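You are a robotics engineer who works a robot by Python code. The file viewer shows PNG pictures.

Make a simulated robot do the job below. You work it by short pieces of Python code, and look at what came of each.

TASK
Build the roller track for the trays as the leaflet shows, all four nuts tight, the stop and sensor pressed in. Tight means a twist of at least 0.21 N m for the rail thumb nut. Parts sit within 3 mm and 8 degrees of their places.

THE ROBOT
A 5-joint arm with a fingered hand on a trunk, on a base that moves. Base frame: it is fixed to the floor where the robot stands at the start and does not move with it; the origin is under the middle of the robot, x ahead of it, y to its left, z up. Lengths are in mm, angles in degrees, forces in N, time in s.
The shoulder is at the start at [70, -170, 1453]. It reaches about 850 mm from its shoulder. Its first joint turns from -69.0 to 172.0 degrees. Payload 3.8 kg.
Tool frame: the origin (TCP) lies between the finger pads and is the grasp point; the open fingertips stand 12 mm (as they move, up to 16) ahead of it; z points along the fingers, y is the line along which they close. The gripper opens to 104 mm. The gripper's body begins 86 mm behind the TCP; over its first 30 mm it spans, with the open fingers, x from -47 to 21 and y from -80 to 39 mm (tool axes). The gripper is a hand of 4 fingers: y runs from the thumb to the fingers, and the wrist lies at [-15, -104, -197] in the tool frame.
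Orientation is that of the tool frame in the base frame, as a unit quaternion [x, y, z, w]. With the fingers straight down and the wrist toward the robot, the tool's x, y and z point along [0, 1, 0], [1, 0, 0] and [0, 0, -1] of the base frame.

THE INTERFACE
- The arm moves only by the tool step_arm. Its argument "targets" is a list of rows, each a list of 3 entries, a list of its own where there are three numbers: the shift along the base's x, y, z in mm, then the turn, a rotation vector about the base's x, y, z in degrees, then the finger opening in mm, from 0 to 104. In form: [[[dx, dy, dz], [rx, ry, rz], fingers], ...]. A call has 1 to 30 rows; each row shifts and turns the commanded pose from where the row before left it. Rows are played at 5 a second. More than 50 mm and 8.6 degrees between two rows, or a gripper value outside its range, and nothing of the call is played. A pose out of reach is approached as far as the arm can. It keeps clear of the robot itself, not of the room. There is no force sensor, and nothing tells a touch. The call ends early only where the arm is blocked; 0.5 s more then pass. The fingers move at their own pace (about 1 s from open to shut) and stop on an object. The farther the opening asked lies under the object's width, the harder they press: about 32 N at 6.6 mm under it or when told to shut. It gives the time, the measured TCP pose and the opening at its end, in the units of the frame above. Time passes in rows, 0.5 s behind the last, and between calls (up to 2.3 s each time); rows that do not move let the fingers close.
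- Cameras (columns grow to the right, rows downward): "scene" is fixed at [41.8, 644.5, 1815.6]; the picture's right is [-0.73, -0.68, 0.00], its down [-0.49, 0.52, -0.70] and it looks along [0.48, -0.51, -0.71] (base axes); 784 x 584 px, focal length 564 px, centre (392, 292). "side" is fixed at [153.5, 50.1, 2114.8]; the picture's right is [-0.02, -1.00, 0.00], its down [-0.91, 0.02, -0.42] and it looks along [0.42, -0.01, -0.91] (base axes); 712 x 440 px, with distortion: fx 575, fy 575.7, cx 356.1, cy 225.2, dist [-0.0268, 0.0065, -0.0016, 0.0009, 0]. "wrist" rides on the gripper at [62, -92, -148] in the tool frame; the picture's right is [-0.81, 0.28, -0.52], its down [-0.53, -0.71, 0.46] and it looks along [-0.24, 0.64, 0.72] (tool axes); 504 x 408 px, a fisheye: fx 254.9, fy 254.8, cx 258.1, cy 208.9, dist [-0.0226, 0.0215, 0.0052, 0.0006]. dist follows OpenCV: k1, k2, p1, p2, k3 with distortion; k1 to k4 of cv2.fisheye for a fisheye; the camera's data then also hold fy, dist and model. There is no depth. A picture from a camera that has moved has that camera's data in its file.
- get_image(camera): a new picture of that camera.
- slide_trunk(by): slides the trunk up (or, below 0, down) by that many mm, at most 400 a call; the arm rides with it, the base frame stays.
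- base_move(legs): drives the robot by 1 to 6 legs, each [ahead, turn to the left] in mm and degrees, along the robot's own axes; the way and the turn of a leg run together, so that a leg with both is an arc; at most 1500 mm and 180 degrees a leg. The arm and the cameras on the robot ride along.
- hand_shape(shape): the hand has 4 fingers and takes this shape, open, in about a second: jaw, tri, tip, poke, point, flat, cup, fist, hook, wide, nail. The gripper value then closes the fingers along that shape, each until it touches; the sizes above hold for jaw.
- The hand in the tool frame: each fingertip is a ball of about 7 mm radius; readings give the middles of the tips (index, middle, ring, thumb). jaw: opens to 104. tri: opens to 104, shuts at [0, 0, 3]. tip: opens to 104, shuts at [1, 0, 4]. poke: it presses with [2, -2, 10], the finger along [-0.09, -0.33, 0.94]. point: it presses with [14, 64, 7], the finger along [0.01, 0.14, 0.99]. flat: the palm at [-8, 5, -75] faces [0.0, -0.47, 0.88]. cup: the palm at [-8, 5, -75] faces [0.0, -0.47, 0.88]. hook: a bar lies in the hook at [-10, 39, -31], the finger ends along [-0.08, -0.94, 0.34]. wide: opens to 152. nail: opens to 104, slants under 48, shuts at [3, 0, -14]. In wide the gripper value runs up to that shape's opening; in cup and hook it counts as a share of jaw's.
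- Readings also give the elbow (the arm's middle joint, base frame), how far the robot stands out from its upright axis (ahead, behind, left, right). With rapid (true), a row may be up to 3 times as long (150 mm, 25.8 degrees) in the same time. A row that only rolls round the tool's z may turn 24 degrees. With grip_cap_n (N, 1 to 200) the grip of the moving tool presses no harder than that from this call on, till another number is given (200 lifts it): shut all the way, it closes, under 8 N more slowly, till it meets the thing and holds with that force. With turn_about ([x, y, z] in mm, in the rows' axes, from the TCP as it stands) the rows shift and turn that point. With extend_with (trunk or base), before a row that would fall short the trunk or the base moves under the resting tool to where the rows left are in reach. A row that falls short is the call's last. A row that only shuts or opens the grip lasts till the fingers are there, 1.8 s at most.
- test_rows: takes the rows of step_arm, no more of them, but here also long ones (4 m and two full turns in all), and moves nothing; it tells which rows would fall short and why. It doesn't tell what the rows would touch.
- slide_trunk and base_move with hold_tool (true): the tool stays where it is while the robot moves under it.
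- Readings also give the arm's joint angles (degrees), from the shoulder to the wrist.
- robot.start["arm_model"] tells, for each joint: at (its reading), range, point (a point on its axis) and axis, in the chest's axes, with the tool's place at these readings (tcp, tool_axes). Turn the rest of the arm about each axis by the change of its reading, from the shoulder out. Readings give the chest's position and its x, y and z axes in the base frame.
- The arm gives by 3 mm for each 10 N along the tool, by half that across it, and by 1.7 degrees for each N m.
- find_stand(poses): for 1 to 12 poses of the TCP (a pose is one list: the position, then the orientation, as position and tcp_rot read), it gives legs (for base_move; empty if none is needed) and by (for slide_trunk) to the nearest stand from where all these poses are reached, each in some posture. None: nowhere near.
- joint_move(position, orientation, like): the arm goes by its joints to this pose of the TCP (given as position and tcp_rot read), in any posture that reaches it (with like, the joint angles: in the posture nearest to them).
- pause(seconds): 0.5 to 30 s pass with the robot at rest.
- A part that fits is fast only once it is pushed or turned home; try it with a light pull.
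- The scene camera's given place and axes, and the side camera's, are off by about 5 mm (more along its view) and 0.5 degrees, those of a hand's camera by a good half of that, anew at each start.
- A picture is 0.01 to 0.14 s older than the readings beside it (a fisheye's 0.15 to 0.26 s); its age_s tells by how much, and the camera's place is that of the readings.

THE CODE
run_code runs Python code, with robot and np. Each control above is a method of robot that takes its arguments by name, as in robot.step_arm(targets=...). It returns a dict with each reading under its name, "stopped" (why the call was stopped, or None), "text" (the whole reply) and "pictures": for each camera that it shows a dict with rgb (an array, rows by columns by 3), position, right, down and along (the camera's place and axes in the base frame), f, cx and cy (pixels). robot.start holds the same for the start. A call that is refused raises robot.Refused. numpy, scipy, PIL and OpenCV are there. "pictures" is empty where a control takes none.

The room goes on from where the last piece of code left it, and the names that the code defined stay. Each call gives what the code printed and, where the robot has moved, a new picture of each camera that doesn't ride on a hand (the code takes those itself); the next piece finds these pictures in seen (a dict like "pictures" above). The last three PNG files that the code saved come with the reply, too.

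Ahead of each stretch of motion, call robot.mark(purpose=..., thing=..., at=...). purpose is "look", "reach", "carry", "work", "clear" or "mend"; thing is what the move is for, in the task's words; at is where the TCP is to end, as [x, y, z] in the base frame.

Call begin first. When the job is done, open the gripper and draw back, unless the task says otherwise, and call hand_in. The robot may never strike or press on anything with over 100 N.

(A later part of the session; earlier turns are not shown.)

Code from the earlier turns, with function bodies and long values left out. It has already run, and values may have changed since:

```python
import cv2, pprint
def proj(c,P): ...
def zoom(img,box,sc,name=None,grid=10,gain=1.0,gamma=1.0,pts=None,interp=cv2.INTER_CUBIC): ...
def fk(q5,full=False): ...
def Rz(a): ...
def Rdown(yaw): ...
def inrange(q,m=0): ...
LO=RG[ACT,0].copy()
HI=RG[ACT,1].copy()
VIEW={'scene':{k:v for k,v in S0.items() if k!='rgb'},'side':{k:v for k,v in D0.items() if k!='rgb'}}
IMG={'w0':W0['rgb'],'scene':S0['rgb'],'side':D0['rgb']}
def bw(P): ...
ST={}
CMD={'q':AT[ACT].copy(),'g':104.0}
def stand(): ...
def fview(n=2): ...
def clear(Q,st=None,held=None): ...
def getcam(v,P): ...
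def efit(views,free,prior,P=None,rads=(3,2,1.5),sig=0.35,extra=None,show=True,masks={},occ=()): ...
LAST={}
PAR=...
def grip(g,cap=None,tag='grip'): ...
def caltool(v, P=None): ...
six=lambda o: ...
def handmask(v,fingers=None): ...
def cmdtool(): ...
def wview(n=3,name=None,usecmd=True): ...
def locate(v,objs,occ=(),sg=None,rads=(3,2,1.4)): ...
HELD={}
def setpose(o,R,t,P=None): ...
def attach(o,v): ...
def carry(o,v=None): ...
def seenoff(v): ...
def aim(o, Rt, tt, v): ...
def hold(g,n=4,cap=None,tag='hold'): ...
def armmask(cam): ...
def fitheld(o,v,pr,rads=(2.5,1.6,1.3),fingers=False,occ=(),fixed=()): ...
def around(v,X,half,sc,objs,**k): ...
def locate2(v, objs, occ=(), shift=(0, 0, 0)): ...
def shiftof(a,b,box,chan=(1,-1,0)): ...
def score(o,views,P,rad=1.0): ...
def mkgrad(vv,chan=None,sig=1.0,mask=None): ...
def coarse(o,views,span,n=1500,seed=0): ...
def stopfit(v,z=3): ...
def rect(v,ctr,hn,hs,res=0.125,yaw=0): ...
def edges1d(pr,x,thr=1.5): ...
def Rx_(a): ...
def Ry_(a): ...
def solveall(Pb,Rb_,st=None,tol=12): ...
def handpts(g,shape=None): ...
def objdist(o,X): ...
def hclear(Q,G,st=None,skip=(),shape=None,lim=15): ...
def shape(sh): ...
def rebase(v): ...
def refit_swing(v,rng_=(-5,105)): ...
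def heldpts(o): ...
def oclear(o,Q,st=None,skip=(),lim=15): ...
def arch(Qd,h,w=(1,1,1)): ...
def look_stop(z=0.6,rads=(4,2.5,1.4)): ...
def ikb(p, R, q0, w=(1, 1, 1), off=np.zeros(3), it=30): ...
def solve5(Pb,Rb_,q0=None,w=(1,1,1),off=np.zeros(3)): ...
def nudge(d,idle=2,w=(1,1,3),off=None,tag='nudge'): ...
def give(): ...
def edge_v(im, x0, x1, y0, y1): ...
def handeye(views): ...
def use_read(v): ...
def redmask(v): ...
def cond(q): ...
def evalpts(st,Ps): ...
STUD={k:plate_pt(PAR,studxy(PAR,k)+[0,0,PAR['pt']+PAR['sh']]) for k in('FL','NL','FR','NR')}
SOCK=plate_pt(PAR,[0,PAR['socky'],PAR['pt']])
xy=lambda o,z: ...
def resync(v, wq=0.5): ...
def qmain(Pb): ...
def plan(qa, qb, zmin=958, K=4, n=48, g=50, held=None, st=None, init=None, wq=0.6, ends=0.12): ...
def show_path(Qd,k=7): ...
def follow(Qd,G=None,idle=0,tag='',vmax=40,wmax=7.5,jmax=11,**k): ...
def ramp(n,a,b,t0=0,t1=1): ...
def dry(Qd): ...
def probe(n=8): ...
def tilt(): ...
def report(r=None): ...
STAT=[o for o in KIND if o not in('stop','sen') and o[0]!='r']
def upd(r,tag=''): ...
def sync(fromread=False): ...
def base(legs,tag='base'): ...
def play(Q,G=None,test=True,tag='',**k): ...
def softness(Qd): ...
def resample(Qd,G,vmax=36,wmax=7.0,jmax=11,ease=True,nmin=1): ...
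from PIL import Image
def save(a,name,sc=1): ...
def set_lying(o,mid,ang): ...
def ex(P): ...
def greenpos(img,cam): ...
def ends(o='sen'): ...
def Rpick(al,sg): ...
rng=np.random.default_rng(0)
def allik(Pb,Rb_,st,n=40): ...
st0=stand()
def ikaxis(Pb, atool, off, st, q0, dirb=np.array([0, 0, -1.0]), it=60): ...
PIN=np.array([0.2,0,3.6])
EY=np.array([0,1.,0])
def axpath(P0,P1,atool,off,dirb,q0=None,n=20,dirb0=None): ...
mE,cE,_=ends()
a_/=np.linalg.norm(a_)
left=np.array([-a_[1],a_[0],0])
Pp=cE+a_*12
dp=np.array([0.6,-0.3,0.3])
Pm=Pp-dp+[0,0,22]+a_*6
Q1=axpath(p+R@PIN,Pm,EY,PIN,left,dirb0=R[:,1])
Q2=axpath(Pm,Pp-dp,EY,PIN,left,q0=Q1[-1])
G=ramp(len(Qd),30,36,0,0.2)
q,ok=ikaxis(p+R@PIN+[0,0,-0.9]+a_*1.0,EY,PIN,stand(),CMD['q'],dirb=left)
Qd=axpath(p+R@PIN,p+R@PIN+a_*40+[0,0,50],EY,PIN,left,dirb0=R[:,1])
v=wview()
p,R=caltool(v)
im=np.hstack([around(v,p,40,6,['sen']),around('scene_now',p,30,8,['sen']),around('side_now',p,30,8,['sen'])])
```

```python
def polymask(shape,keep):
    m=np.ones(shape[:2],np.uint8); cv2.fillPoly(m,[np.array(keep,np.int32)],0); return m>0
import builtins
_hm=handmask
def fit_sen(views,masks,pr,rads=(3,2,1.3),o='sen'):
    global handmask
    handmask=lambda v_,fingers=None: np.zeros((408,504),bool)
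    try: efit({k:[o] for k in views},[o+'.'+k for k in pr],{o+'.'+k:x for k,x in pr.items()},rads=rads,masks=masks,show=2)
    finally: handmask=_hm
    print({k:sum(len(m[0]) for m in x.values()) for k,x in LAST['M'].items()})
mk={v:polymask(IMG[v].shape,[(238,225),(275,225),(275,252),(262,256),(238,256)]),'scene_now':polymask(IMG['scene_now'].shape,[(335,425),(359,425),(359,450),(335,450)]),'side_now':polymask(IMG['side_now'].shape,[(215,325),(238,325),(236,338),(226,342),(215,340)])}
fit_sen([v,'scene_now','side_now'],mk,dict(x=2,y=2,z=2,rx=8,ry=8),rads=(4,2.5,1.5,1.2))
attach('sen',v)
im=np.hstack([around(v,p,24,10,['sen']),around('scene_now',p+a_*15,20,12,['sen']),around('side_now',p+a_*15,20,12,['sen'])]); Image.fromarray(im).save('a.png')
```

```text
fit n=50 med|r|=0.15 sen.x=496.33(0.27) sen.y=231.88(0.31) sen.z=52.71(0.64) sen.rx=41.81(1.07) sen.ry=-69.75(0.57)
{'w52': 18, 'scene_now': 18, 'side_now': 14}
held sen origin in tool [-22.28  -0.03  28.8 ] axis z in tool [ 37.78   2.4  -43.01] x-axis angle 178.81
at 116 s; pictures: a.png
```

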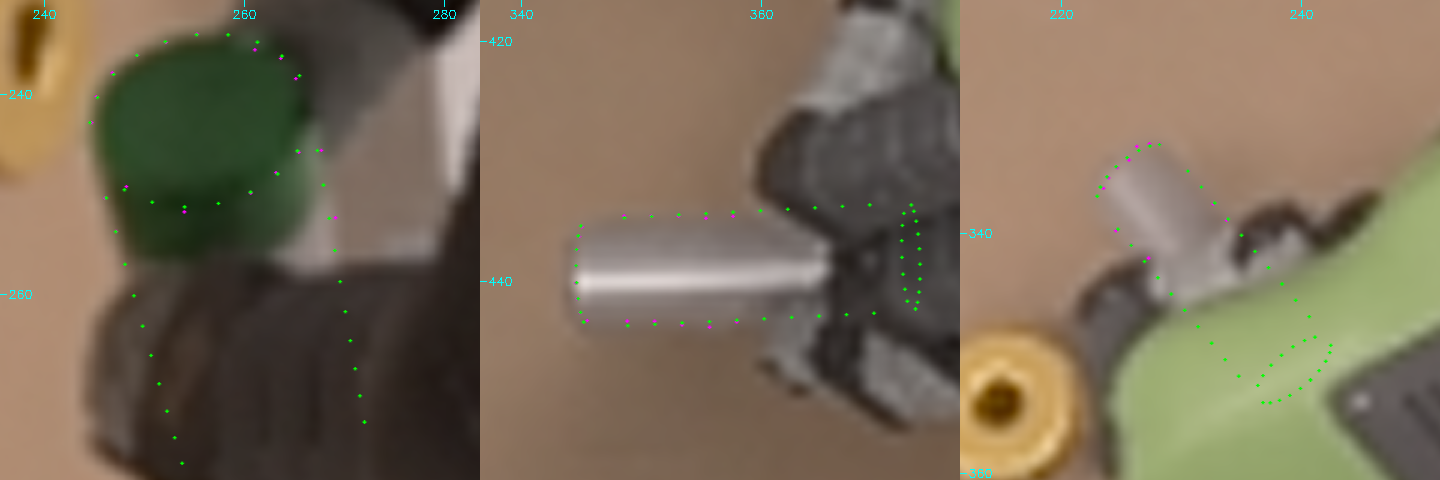

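```python
def heldaxis(o): return -HELD[o][0][:,2],HELD[o][1]   # direction that has to point down, and the bottom centre, in the tool
at,off=heldaxis('sen'); hd=37
stn=np.r_[stand()[:2],hd,1400]
for zt in (900,915,930,950):
    qh,ok=ikaxis(np.r_[SOCK[:2],zt],at,off,stn,[-33,22,115,-28,81])
    sts=np.array([np.r_[stand()[:2],h,1400] for h in np.linspace(70.8,hd,40)])
    print(zt,qh.round(1),hclear(np.tile(qh,(40,1)),14,sts,skip=('sen',),lim=40))
```

```text
900 [-34.3  26.2 119.8 -30.6  80.2] {'sock': 39.6, 'stFL': 16.1, 'stNL': 14.7}
915 [-34.9  28.3 122.7 -32.9  82.1] {'stFL': 26.3, 'stNL': 23.5}
930 [-35.5  30.7 125.6 -35.1  84.2] {'stFL': 34.4, 'stNL': 32.1}
950 [-36.1  34.4 129.3 -38.   87.5] {}
at 116 s; pictures: none, as the robot has not moved
```

```python
qh,ok=ikaxis(np.r_[SOCK[:2],906],at,off,stn,[-33,22,115,-28,81])
Qd=plan(CMD['q'],qh,zmin=903,g=14,held='sen'); show_path(Qd,9); print(hclear(Qd,14,skip=('sen',),lim=30),oclear('sen',Qd,lim=30),clear(Qd),softness(Qd).min())
robot.mark(purpose='carry',thing='sensor',at=bw(np.r_[SOCK[:2],935]).round(0).tolist())
follow(Qd,tag='upright')
base([(0,hd-stand()[2])])
v=wview(); fview(); locate(v,STAT,occ=('sen',)); carry('sen',v); p,R=caltool(v); print(ST['fingertips'],ends())
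X=np.r_[SOCK[:2],910]
im=np.hstack([around(v,X,40,6,['sen','sock']),around('scene_now',X,30,8,['sen','sock']),around('side_now',X,30,8,['sen','sock'])]); Image.fromarray(im).save('a.png')
```

```text
[[467, 212, 922], [462, 223, 925], [457, 236, 928], [452, 249, 932], [448, 262, 935], [444, 275, 938], [440, 287, 940], [437, 298, 941], [435, 309, 942]]
{} {'n1': 27.0} {'bench': 77} 0.8869703518331322
t 120.0 stand [  92.5   34.9   70.8 1400. ] tcp [432.5 309.8 943.2] yaw 30.1 grip 14.1 | r-c [-2.1  0.3  0.9] dq [ 0.  -0.4  0.3 -0.4 -0.2] flex -0.2
sync [-0.4  0.9 -0.4] off sheet [ 0.4  0.9 -0.4]
t 122.2 stand [  92.4   35.    36.9 1400. ] tcp [528.6  74.1 941.1] yaw -3.4 grip 14.5 | r-c [-0.7  0.7 -0.8] dq [ 0.1 -0.5  0.1 -0.2 -0.4] flex -0.1
w53 n {'plate': 8, 'sock': 8, 'scL': 10, 'stFL': 3, 'stNL': 27, 'sp1': 50, 'n2': 17, 'sp3': 49, 'n3': 19, 'sp4': 18, 'y1': 60, 'y2': 101, 'g1': 64, 'g2': 104} 
   seen tcp [530.02  74.73 942.23] seen-cmd [0.7  1.31 0.36] [ 0.22 -0.02 -0.02] sd [0.11 0.17 0.11 0.03 0.02 0.01]
[[-0.2, 13.9, 3.7], [-8.2, -2.3, -59.8], [-24.6, -4.1, -65.7], [0.4, -11.8, 2.6]] (array([531.66,  77.04, 905.92]), array([531.65,  76.85, 954.61]), np.float64(-94.3924558613388))
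at 122 s; pictures: scene, side, a.png
```

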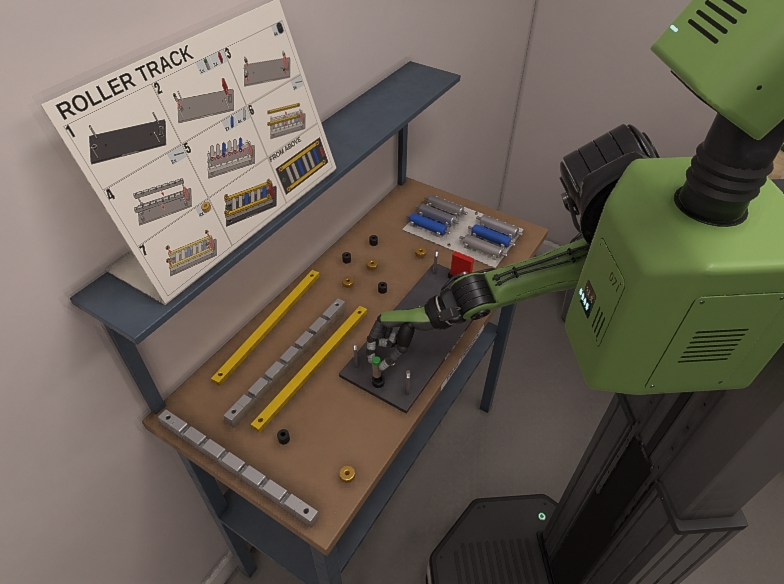

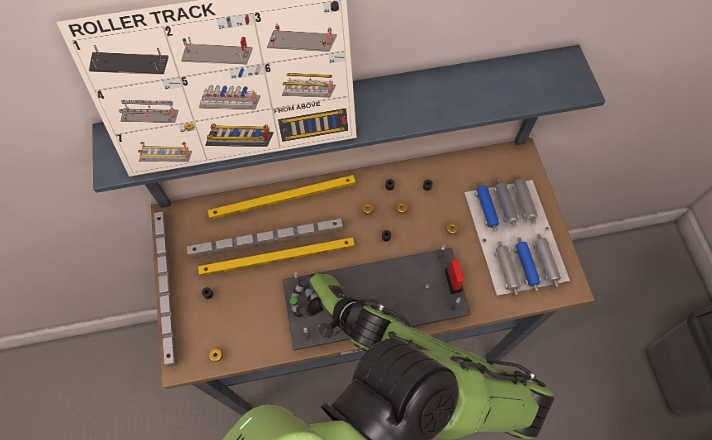

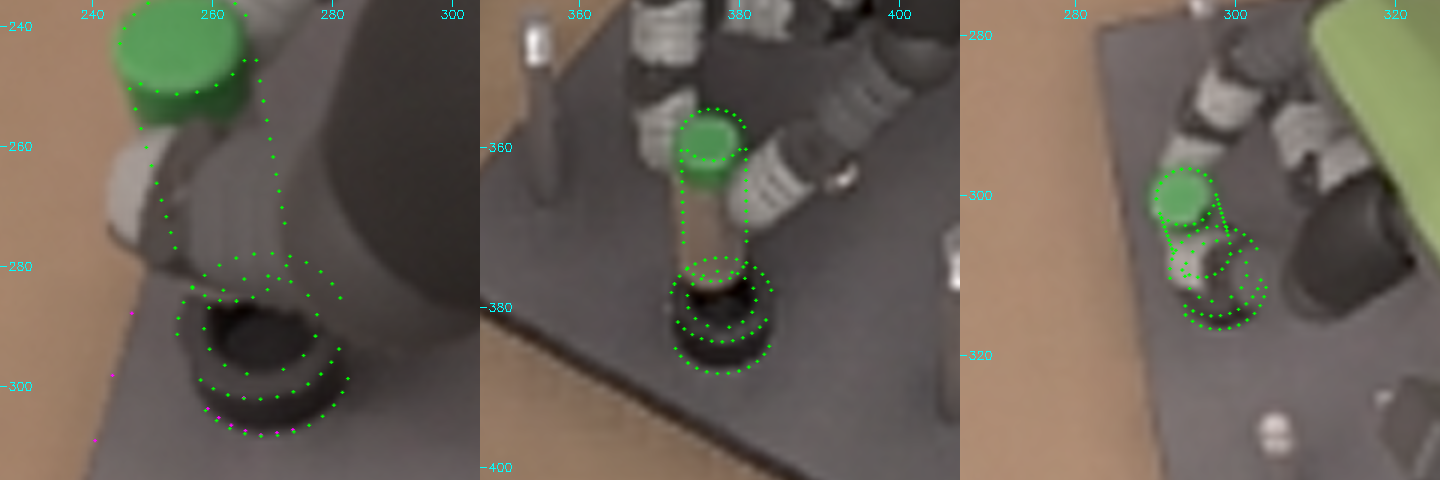

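```python
v=wview(); fview(4); locate(v,STAT,occ=('sen',)); carry('sen',v)
mk={v:polymask(IMG[v].shape,[(238,225),(275,225),(275,252),(262,252),(238,254)]),'scene_now':polymask(IMG['scene_now'].shape,[(366,350),(386,350),(386,360),(378,365),(378,369),(386,372),(386,381),(366,381),(366,364),(374,362),(366,356)]),'side_now':polymask(IMG['side_now'].shape,[(284,292),(302,292),(302,305),(284,305)])}
fit_sen([v,'scene_now','side_now'],mk,dict(x=2,y=2,z=2,rx=4,ry=4),rads=(2,1.5,1.2)); print(ends())
P2=dict(PAR); efit({'scene_now':['sock','stFL','stNL']},['pl.x','pl.y'],{},P=P2,rads=(1.5,1.2),occ=('sen',)); print(PAR['pl.x'],PAR['pl.y'])
fit_sen([v,'scene_now','side_now'],mk,dict(x=2,y=2,z=2,rx=4,ry=4),rads=(1.2,))
im=np.hstack([around(v,ends()[1],20,12,['sen']),around('scene_now',X,20,12,['sen','sock']),around('side_now',X,15,16,['sen','sock'])]); Image.fromarray(im).save('a.png')
```

```text
w54 n {'plate': 8, 'sock': 8, 'scL': 10, 'stNL': 29, 'sp1': 50, 'n1': 37, 'n2': 17, 'sp3': 49, 'n3': 18, 'sp4': 19, 'y1': 61, 'y2': 101, 'g1': 63, 'g2': 105} 
   seen tcp [530.    74.69 942.14] seen-cmd [0.67 1.27 0.27] [ 0.23 -0.04 -0.02] sd [0.11 0.16 0.1  0.03 0.01 0.01]
fit n=90 med|r|=0.18 sen.x=532.19(0.31) sen.y=78.07(0.30) sen.z=41.80(0.25) sen.rx=-0.33(0.42) sen.ry=1.16(0.40)
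{'w54': 21, 'scene_now': 37, 'side_now': 32}
(array([532.19,  78.07, 903.74]), array([533.18,  78.35, 952.41]), np.float64(15.636831148678427))
fit n=96 med|r|=0.30 pl.x=530.93(0.16) pl.y=-101.08(0.18)
531.0272592862738 -100.37442709858294
fit n=91 med|r|=0.19 sen.x=532.18(0.31) sen.y=78.09(0.30) sen.z=41.76(0.25) sen.rx=-0.32(0.42) sen.ry=1.19(0.40)
{'w54': 21, 'scene_now': 37, 'side_now': 33}
at 122 s; pictures: a.png
```

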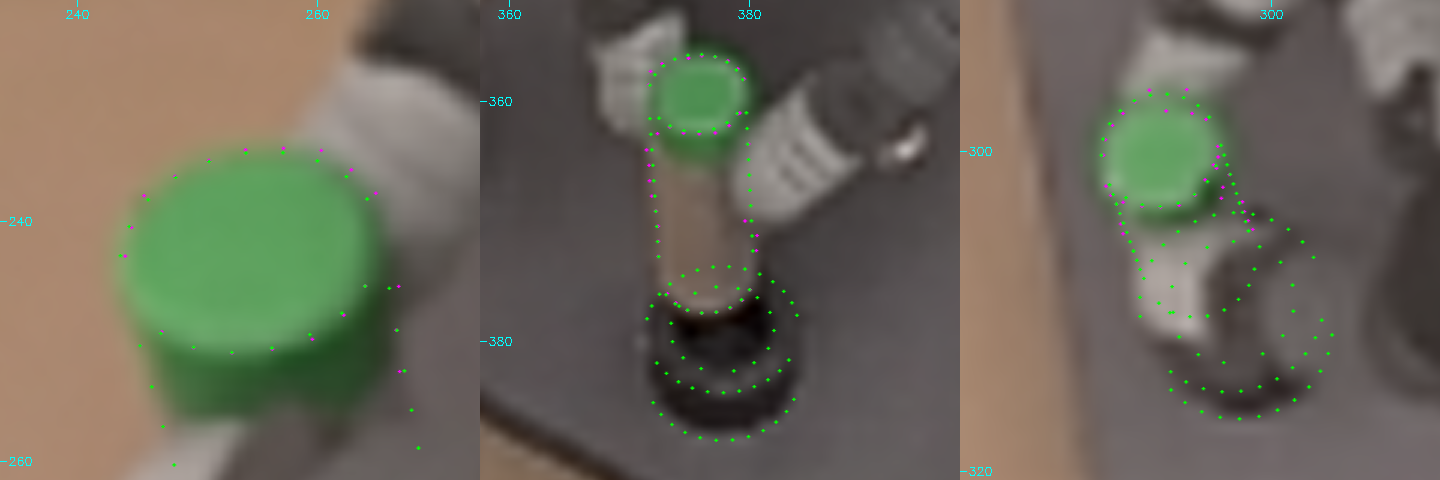

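```python
attach('sen',v); at,off=heldaxis('sen'); dp,dR=seenoff(v)
p,R=cmdtool(); dirc=dR.T@np.array([0,0,-1.])
def foot_cmd(Pb,v):
    # commanded place of the held part's foot, so that the seen foot gets to Pb
    p,R=caltool(v); pc,Rc=VIEW[v]['cmd']; return Pb-((p+R@off)-(pc+Rc@off))
Qd=axpath(p+R@off,foot_cmd(np.r_[SOCK[:2]+[0,.2],888.5],v),at,off,dirc,dirb0=R@at); print(hclear(Qd,14,skip=('sen',),lim=30))
follow(Qd,idle=2,vmax=8,tag='over socket')
v=wview(); fview(4); locate(v,STAT,occ=('sen',)); carry('sen',v); print(ends())
im=np.hstack([around(v,ends()[1],20,12,['sen'],meas=False),around('scene_now',X,20,12,['sen','sock'],meas=False),around('side_now',X,15,16,['sen','sock'],meas=False)]); Image.fromarray(im).save('a.png')
zoom(IMG['scene_now'],(362,356,392,392),24,'b.png',gamma=0.6)
```

```text
held sen origin in tool [-22.88   0.34  31.16] axis z in tool [ 38.21   3.58 -42.55] x-axis angle 178.76
{'sock': 29.8, 'stFL': 13.9, 'stNL': 13.3}
t 124.4 stand [  92.4   35.    36.9 1400. ] tcp [528.5  71.2 927.3] yaw -2.5 grip 12.8 | r-c [0.9 0.7 0.7] dq [-0.1  0.1  0.4 -0.3  0.2] flex 0.0
w55 n {'plate': 3, 'scL': 4, 'stFL': 3, 'stNL': 15, 'sp1': 51, 'n1': 37, 'n2': 30, 'sp3': 47, 'n3': 24, 'sp4': 13, 'y1': 60, 'y2': 112, 'g1': 61, 'g2': 105} 
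   seen tcp [527.68  72.89 927.12] seen-cmd [0.05 2.33 0.51] [0.24 0.05 0.12] sd [0.17 0.15 0.11 0.02 0.02 0.01]
(array([530.52,  76.56, 888.74]), array([530.6 ,  76.56, 937.43]), np.float64(-1.4951499322605735))
at 124 s; pictures: scene, side, a.png, b.png
```

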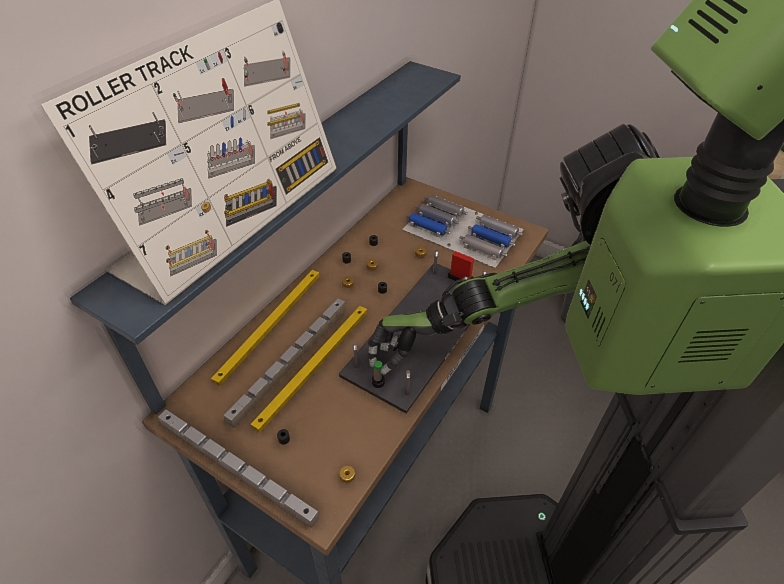

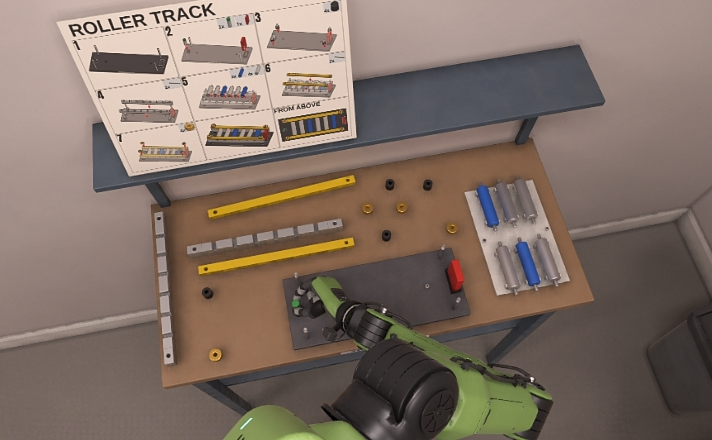

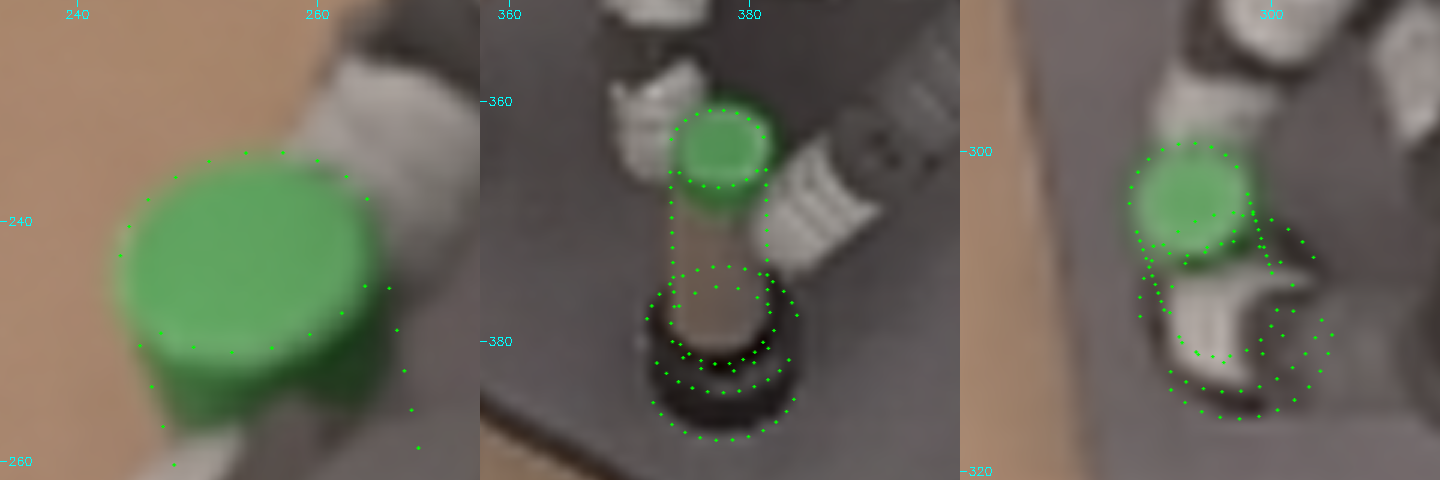

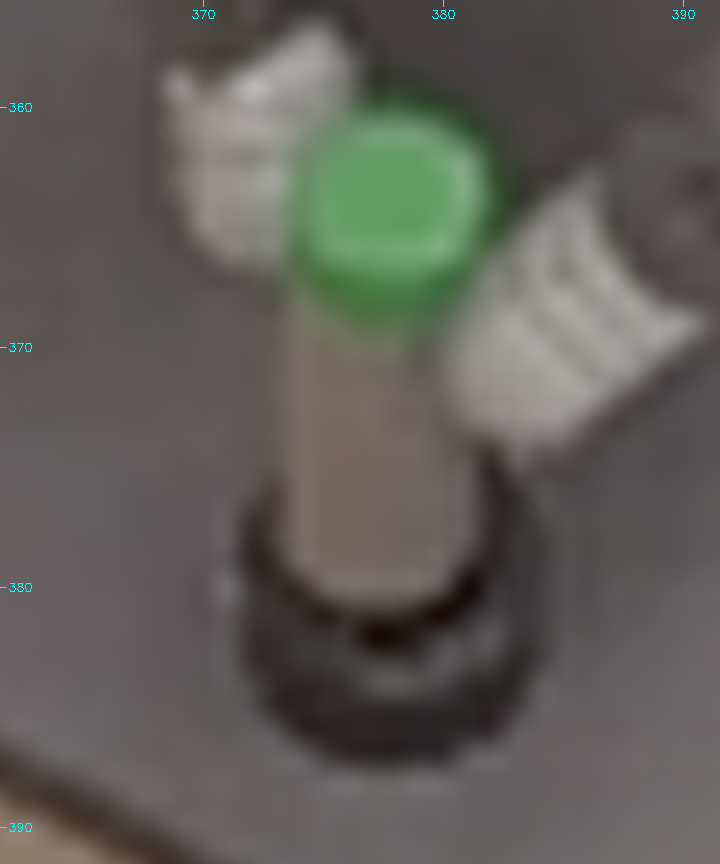

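```python
print(ST['fingertips'])
def senfit(dy=0):
    global mk
    u=proj(getcam('scene',PAR),ends()[1])[0]; x,y=u
    mk={v:polymask(IMG[v].shape,[(238,225),(275,225),(275,254),(262,254),(238,256)]),'scene_now':polymask(IMG['scene_now'].shape,[(x-3,y-8),(x+9,y-8),(x+9,y+1),(x+1,y+6),(x+1,y+11),(x+9,y+13),(x+9,y+22),(x-9,y+22),(x-9,y+5),(x-3,y+3)]),'side_now':polymask(IMG['side_now'].shape,np.array([(-8,-8),(8,-8),(8,5),(-8,5)])+proj(getcam('side',PAR),ends()[1])[0])}
    fit_sen([v,'scene_now','side_now'],mk,dict(x=2,y=2,z=2,rx=4,ry=4),rads=(2,1.5,1.2)); print(ends())
    im=np.hstack([around(v,ends()[1],20,12,['sen']),around('scene_now',X,20,12,['sen','sock']),around('side_now',X,15,16,['sen','sock'])]); Image.fromarray(im).save('a.png')
senfit()
```

```text
[[-0.2, 13.9, 3.7], [-8.2, -2.3, -59.8], [-24.6, -4.1, -65.7], [0.4, -11.8, 2.6]]
fit n=89 med|r|=0.17 sen.x=532.45(0.30) sen.y=75.19(0.30) sen.z=27.11(0.23) sen.rx=-0.91(0.42) sen.ry=-2.87(0.41)
{'w55': 18, 'scene_now': 39, 'side_now': 32}
(array([532.45,  75.19, 889.05]), array([530.01,  75.97, 937.67]), np.float64(162.4340201890307))
at 124 s; pictures: a.png
```

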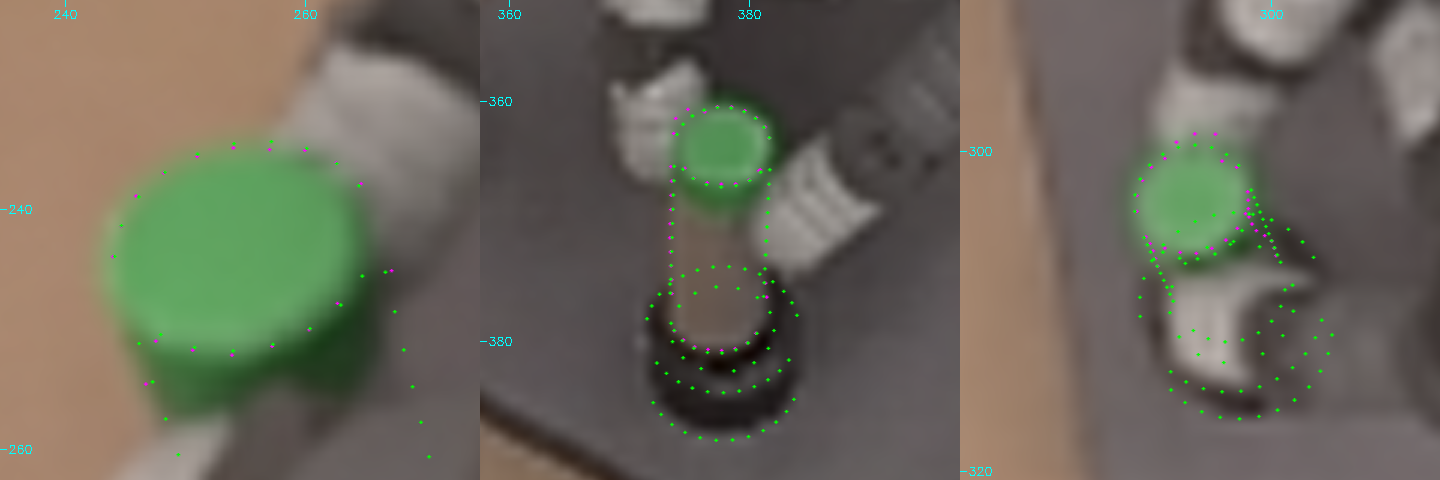

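```python
attach('sen',v); at,off=heldaxis('sen'); dp,dR=seenoff(v)
p,R=cmdtool(); dirc=dR.T@np.array([0,0,-1.]); dirc=0.75*dirc+0.25*R@at; dirc/=np.linalg.norm(dirc)
robot.mark(purpose='work',thing='sensor',at=bw(np.r_[SOCK[:2],911]).round(0).tolist())
F1=foot_cmd(np.r_[SOCK[:2],888.0],v)
Qa=axpath(p+R@off,F1,at,off,dirc,dirb0=R@at,n=3); Qb=axpath(F1,F1+[0,0,-8],at,off,dirc,q0=Qa[-1],n=5)
play(np.vstack([Qa[1:],Qa[-1:],Qb[1:],Qb[-1:]]),tag='into socket'); print('give',give())
v=wview(); fview(4); locate(v,STAT,occ=('sen',)); carry('sen',v); print(ends(),ST['fingertips'])
im=np.hstack([around(v,ends()[1],20,12,['sen'],meas=False),around('scene_now',X,20,12,['sen','sock'],meas=False),around('side_now',X,15,16,['sen','sock'],meas=False)]); Image.fromarray(im).save('a.png')
zoom(IMG['scene_now'],(362,356,392,392),24,'b.png',gamma=0.6)
```

```text
held sen origin in tool [-23.71   2.34  30.16] axis z in tool [ 38.87   0.59 -42.1 ] x-axis angle 178.70
t 126.1 stand [  92.4   35.    36.9 1400. ] tcp [528.3  71.2 917.3] yaw -4.8 grip 12.8 | r-c [ 0.6  0.9 -0.4] dq [-0.1  0.   0.   0.2  0.1] flex -0.0
give -0.3783010136529583
w56 n {'plate': 10, 'stFL': 6, 'stNL': 28, 'sp1': 51, 'n1': 39, 'sp2': 16, 'n2': 44, 'sp3': 47, 'n3': 43, 'sp4': 38, 'y1': 61, 'y2': 118, 'g1': 65, 'g2': 107} 
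   seen tcp [528.76  72.28 919.85] seen-cmd [1.04 1.95 2.17] [ 0.23 -0.11  0.21] sd [0.09 0.13 0.09 0.02 0.01 0.01]
(array([532.31,  74.92, 881.67]), array([531.56,  75.12, 930.36]), np.float64(165.04647864209952)) [[-0.2, 13.9, 3.7], [-8.2, -2.3, -59.8], [-24.6, -4.1, -65.7], [0.4, -11.8, 2.6]]
at 126 s; pictures: scene, side, a.png, b.png
```

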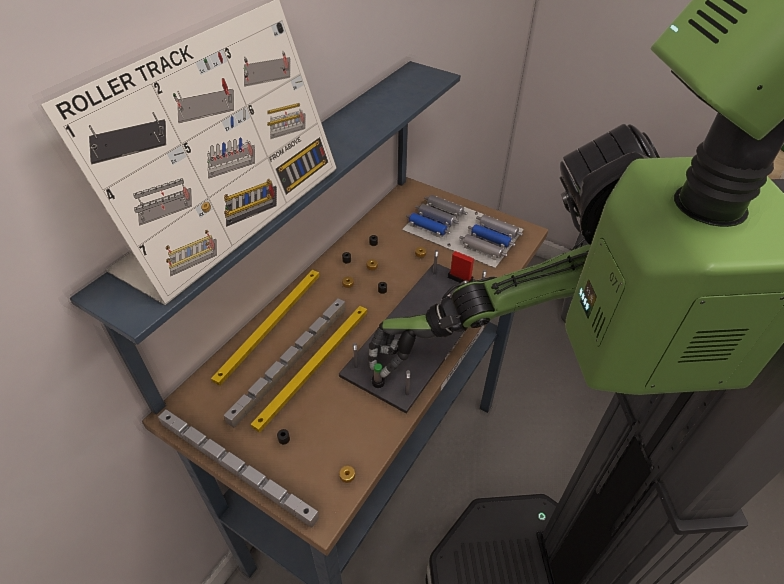

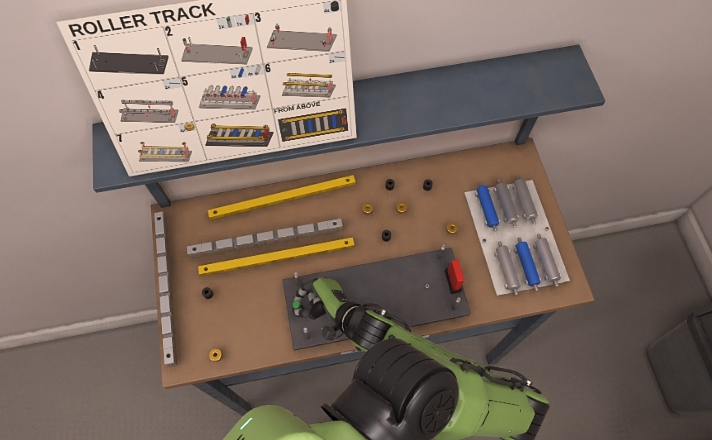

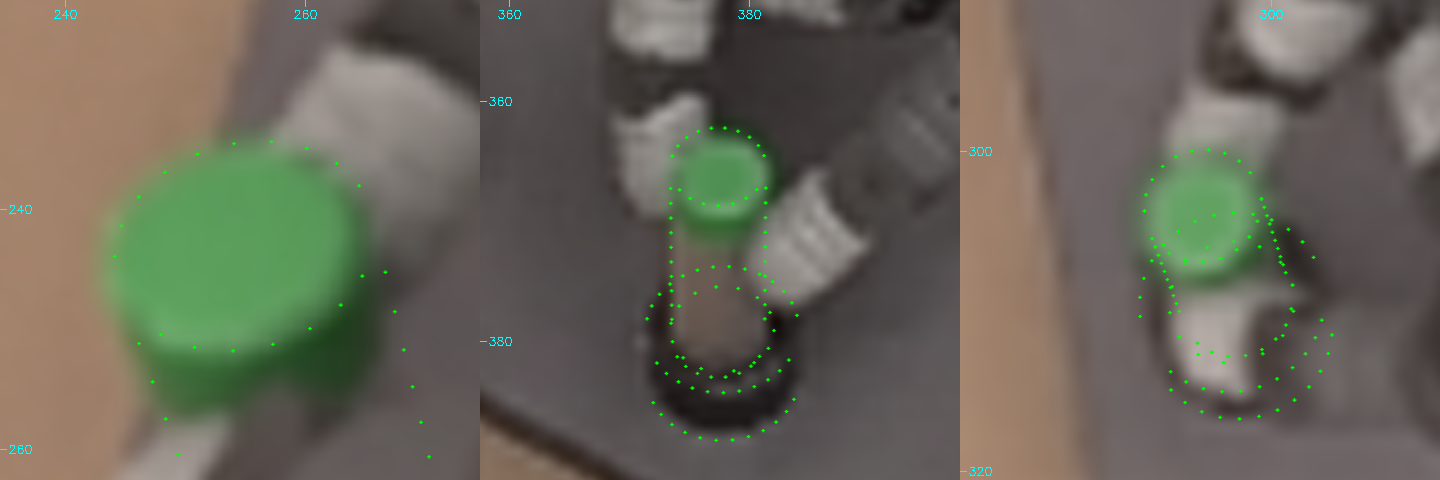

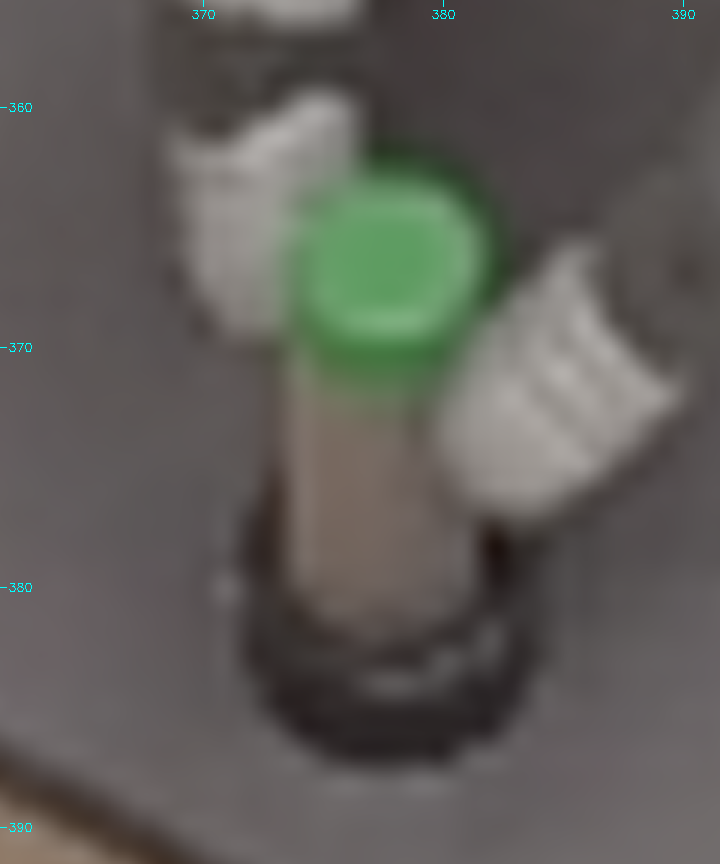

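```python
p,R=cmdtool(); F1=p+R@off
Qb=axpath(F1,F1+[-0.3,0,-11.5],at,off,R@at,n=7); print(hclear(Qb,14,skip=('sen',),lim=30))
play(np.vstack([Qb[1:],Qb[-1:],Qb[-1:]]),tag='press sensor',grip_cap_n=10); print('give',give())
v=wview(); fview(4); locate2(v,STAT,occ=('sen',)); carry('sen',v); print(ends(),ST['fingertips'])
senfit()
```

```text
{'plate': 23.4, 'sock': 10.4, 'stFL': 12.5, 'stNL': 11.2}
t 127.8 stand [  92.4   35.    36.9 1400. ] tcp [527.7  70.3 909.9] yaw -4.9 grip 13.9 | r-c [ 0.3 -0.1  3.7] dq [-0.2  0.3  0.5  0.2  0.5] flex 0.9
give 3.721585677369717
w57 n {'plate': 11, 'stFL': 8, 'stNL': 29, 'sp1': 51, 'n1': 37, 'sp2': 34, 'n2': 44, 'sp3': 49, 'n3': 44, 'sp4': 35, 'y1': 62, 'y2': 118, 'g1': 84, 'g2': 106} 
   seen tcp [527.59  72.21 910.3 ] seen-cmd [0.2  1.86 4.12] [ 0.36 -0.07  0.16] sd [0.08 0.12 0.08 0.02 0.01 0.01]
(array([531.14,  74.92, 872.13]), array([530.42,  75.01, 920.81]), np.float64(172.97057956164377)) [[0.3, 13.8, 4.3], [-8.2, -2.3, -59.8], [-24.6, -4.1, -65.7], [1.4, -10.4, 1.8]]
fit n=91 med|r|=0.16 sen.x=532.78(0.35) sen.y=74.84(0.32) sen.z=11.46(0.24) sen.rx=-0.15(0.43) sen.ry=-1.91(0.45)
{'w57': 19, 'scene_now': 36, 'side_now': 36}
(array([532.78,  74.84, 873.4 ]), array([531.16,  74.96, 922.06]), np.float64(175.60187442991148))
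at 128 s; pictures: scene, side, a.png
```

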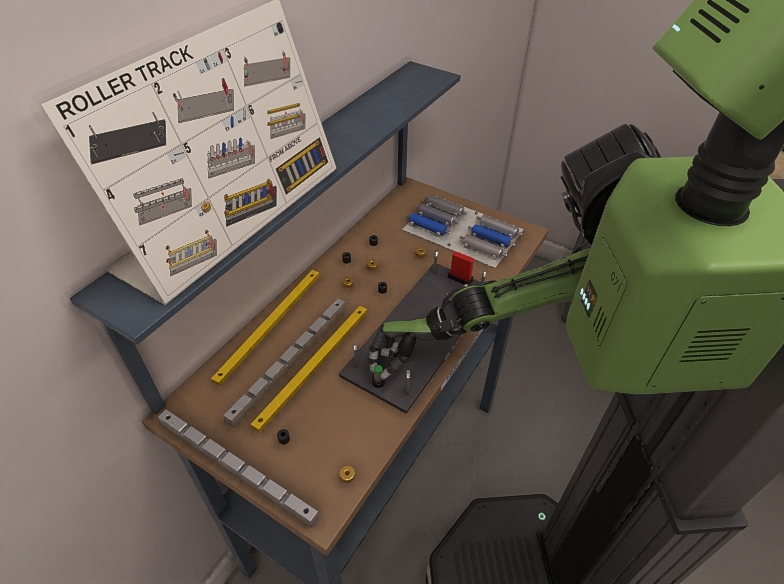

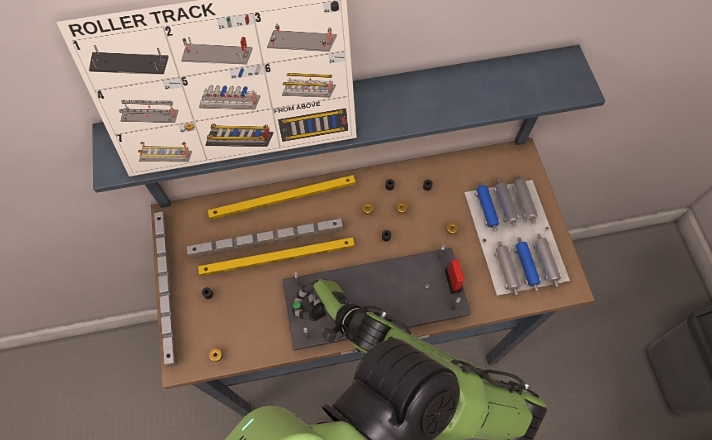

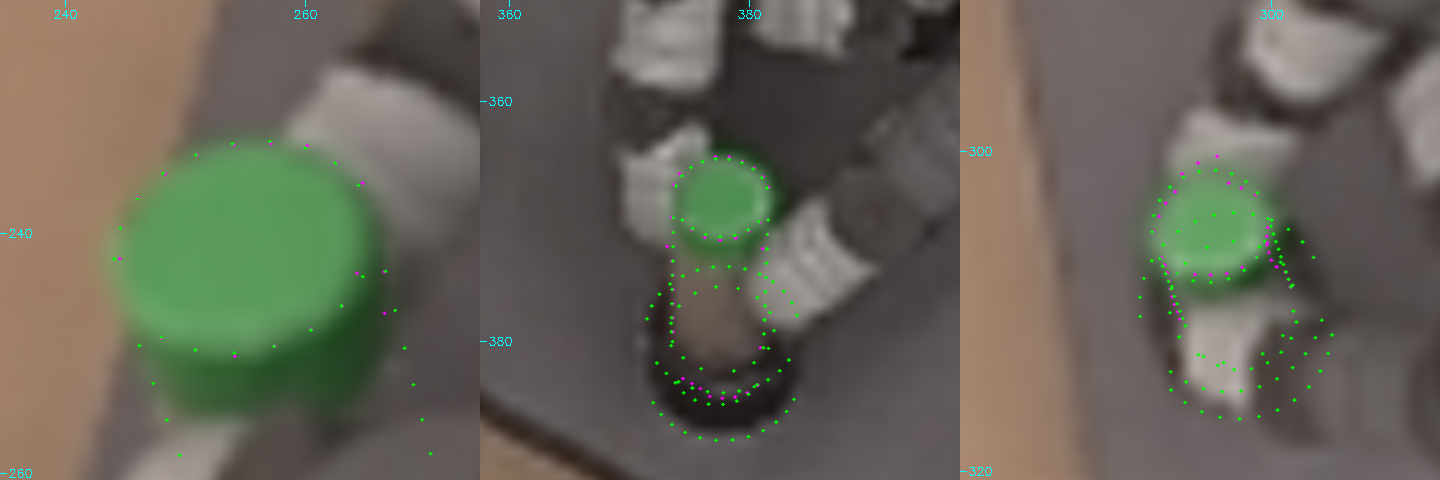

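```python
S0=IMG['scene_now'].copy(); attach('sen',v)
p,R=cmdtool(); F1=p+R@off
Qb=axpath(F1,F1+[0,0,-4],at,off,R@at,n=4)
play(np.vstack([Qb[1:],Qb[-1:],Qb[-1:]]),tag='press sensor',grip_cap_n=14); print('give',give())
v=wview(); fview(4); locate2(v,STAT,occ=('sen',)); print(ST['fingertips'])
senfit(); print(shiftof(S0,IMG['scene_now'],(372,362,384,372)))
```

```text
held sen origin in tool [-22.84   4.01  29.29] axis z in tool [ 38.83  -0.48 -42.13] x-axis angle 178.70
t 128.9 stand [  92.4   35.    36.9 1400. ] tcp [527.5  70.4 909.1] yaw -4.9 grip 13.8 | r-c [0.1 0.1 6.9] dq [-0.3  0.8  0.9  0.4  0.9] flex 1.6
give 6.921408075827571
w58 n {'plate': 12, 'stFL': 7, 'stNL': 31, 'sp1': 50, 'n1': 38, 'sp2': 34, 'n2': 43, 'sp3': 50, 'n3': 44, 'sp4': 31, 'y1': 62, 'y2': 118, 'g1': 77, 'g2': 104} 
   seen tcp [527.97  72.08 909.4 ] seen-cmd [0.58 1.72 7.22] [ 0.9  -0.54  0.44] sd [0.08 0.12 0.08 0.02 0.01 0.01]
[[0.3, 13.8, 3.5], [-8.2, -2.3, -59.8], [-24.6, -4.1, -65.7], [1.4, -10.4, 1.8]]
fit n=87 med|r|=0.19 sen.x=532.88(0.34) sen.y=73.48(0.36) sen.z=11.43(0.23) sen.rx=-1.67(0.48) sen.ry=-1.71(0.44)
{'w58': 21, 'scene_now': 34, 'side_now': 32}
(array([532.88,  73.48, 873.37]), array([531.42,  74.9 , 922.01]), np.float64(135.7633712671498))
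[-0.02 -0.03]
at 129 s; pictures: scene, side, a.png
```

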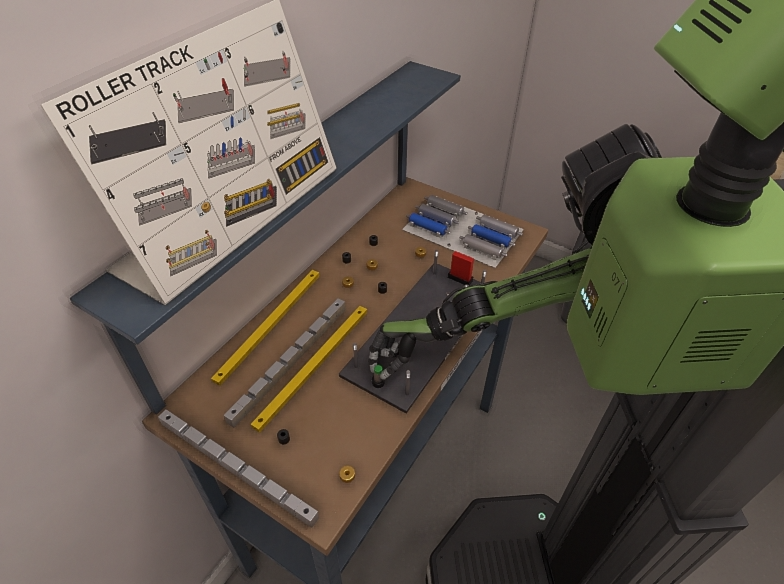

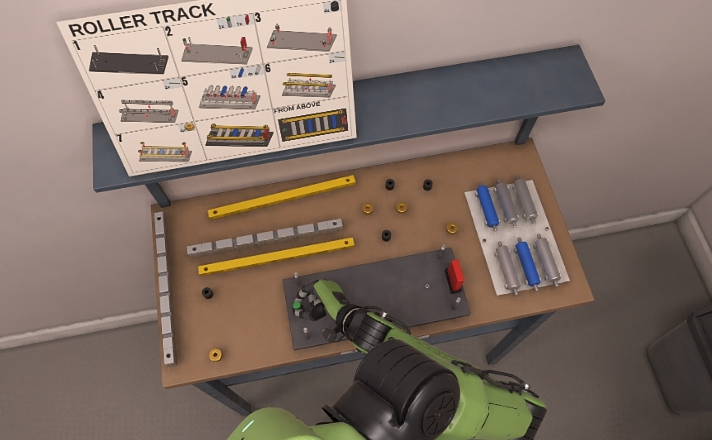

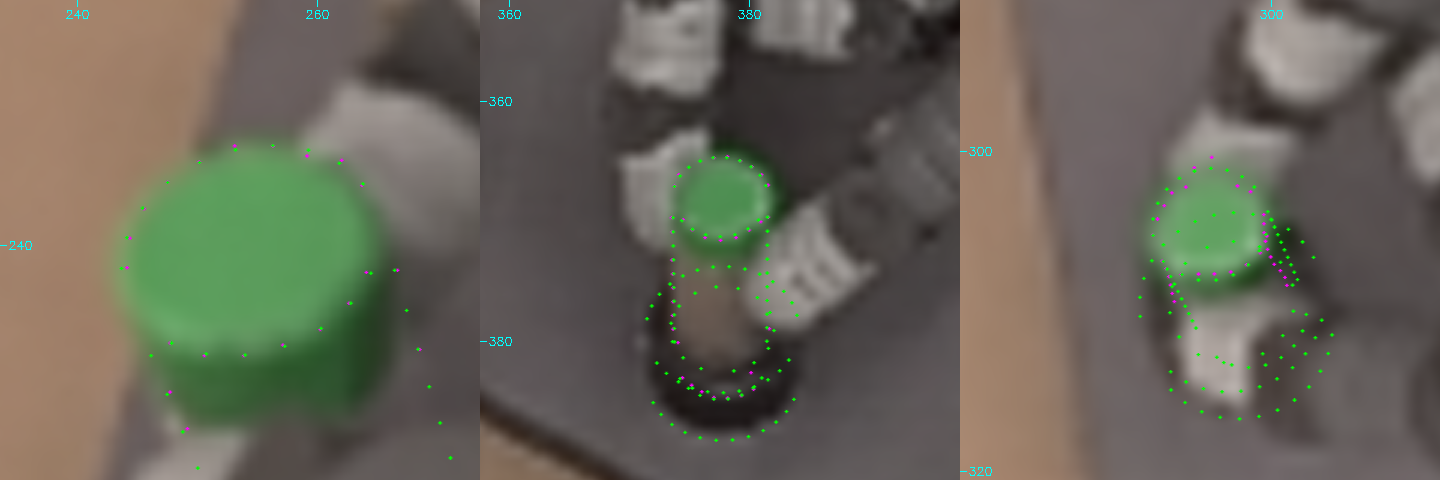

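```python
p,R=cmdtool(); F1=p+R@off
Qb=axpath(F1,F1+[0,0,11],at,off,R@at,n=5)
play(np.vstack([Qb[1:],Qb[-1:],Qb[-1:]]),tag='pull sensor',grip_cap_n=10); print('give',give())
v=wview(); fview(4); locate2(v,STAT,occ=('sen',)); print(ST['fingertips'])
senfit(); print(shiftof(S0,IMG['scene_now'],(372,362,384,372)))
```

```text
t 130.2 stand [  92.5   34.9   36.9 1400. ] tcp [528.1  69.9 911.9] yaw -4.9 grip 11.3 | r-c [ 0.7 -0.5 -1.3] dq [-0.2 -0.  -0.1  0.3  0.3] flex -0.4
give -1.278864752456684
w59 n {'plate': 12, 'stFL': 10, 'stNL': 31, 'sp1': 50, 'n1': 38, 'sp2': 33, 'n2': 39, 'sp3': 48, 'n3': 42, 'sp4': 35, 'y1': 61, 'y2': 118, 'g1': 81, 'g2': 101} 
   seen tcp [527.82  71.9  911.82] seen-cmd [ 0.42  1.56 -1.36] [0.32 0.14 0.02] sd [0.08 0.12 0.08 0.02 0.01 0.01]
[[0.1, 14.7, 4.1], [-8.2, -2.3, -59.8], [-24.6, -4.1, -65.7], [-0.2, -11.2, 2.7]]
fit n=92 med|r|=0.15 sen.x=532.82(0.33) sen.y=74.27(0.38) sen.z=11.48(0.23) sen.rx=-0.61(0.50) sen.ry=-1.91(0.43)
{'w59': 21, 'scene_now': 38, 'side_now': 33}
(array([532.82,  74.27, 873.42]), array([531.2 ,  74.79, 922.08]), np.float64(162.40338835908884))
[-0.  -0.1]
at 130 s; pictures: scene, side, a.png
```

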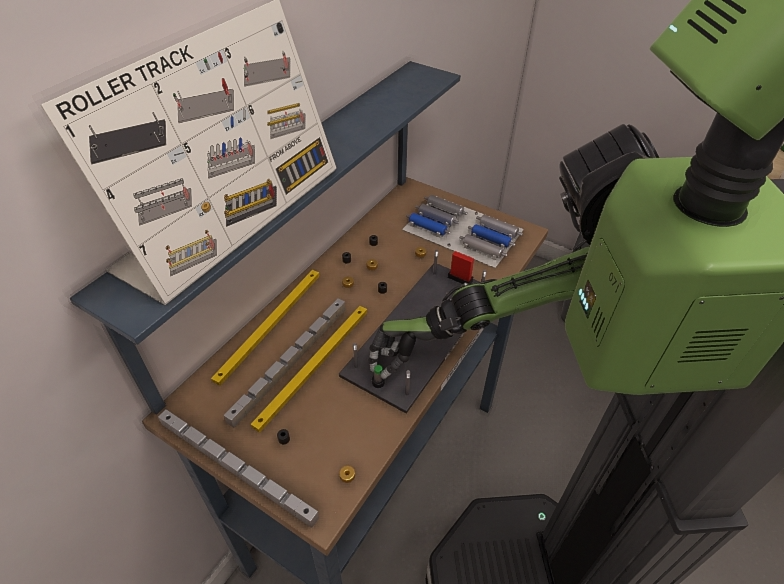

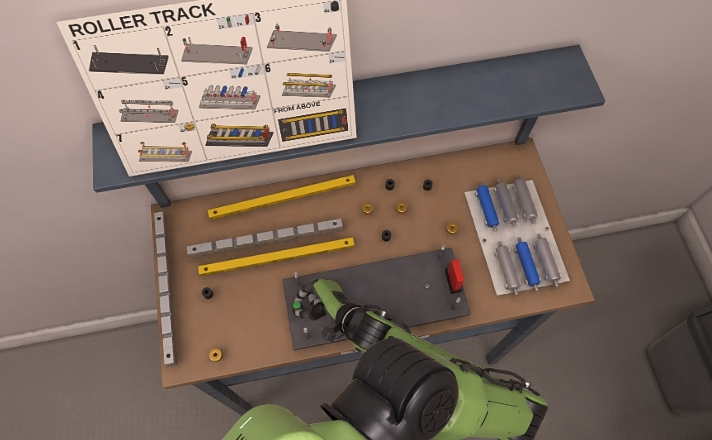

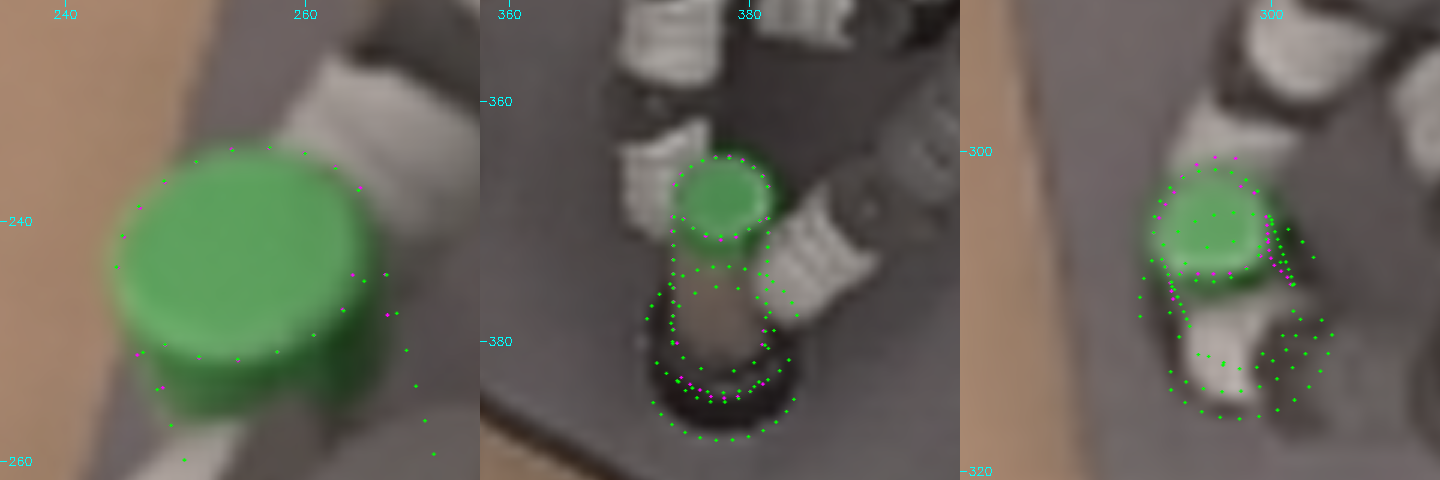

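```python
setpose('sen',np.eye(3),np.r_[SOCK[:2],873.3]); HELD.pop('sen',None)
def pclear(p,R,g,shape_,skip=()):
    P_,rr=handpts(g,shape_); X=p+P_@R.T
    return {o:float((objdist(o,X)-rr).min()) for o in('sen','stop','slot','sock','stFL','stNL','stFR','stNR') if o not in skip}
print(STUD)
for k in('FL','NL','FR','NR'):
    row=[]
    for yaw in range(-120,121,15):
        c=pclear(np.r_[STUD[k][:2],871.9+14.1],Rdown(yaw),28,'tri',skip=('st'+k,)); row.append('%d:%.0f'%(yaw,min(c.values())))
    print(k,' '.join(row))
print(pclear(np.r_[STUD[k][:2],871.9+14.1],Rdown(0),20,'tri'))
```

```text
{'FL': array([593.1 ,  64.62, 944.84]), 'NL': array([469.31,  64.76, 944.84]), 'FR': array([ 592.75, -265.51,  944.84]), 'NR': array([ 468.95, -265.37,  944.84])}
FL -120:15 -105:19 -90:22 -75:24 -60:28 -45:19 -30:10 -15:5 0:6 15:12 30:22 45:30 60:38 75:41 90:35 105:28 120:20
NL -120:28 -105:36 -90:42 -75:37 -60:30 -45:23 -30:12 -15:1 0:-3 15:-2 30:0 45:3 60:5 75:13 90:19 105:21 120:23
FR -120:-11 -105:-6 -90:2 -75:4 -60:4 -45:7 -30:12 -15:5 0:-6 15:-14 30:-14 45:-3 60:8 75:18 90:25 105:23 120:17
NR -120:24 -105:24 -90:18 -75:10 -60:1 -45:-9 -30:-11 -15:-11 0:-11 15:-11 30:-10 45:-4 60:1 75:3 90:3 105:7 120:8
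{'sen': 306.3497312644636, 'stop': -10.625, 'slot': 0.917583189952925, 'sock': 310.0625322172645, 'stFL': 312.9916904726439, 'stNL': 269.6846777931577, 'stFR': 64.57015901573523, 'stNR': 5.733332865951523}
at 130 s; pictures: none, as the robot has not moved
```

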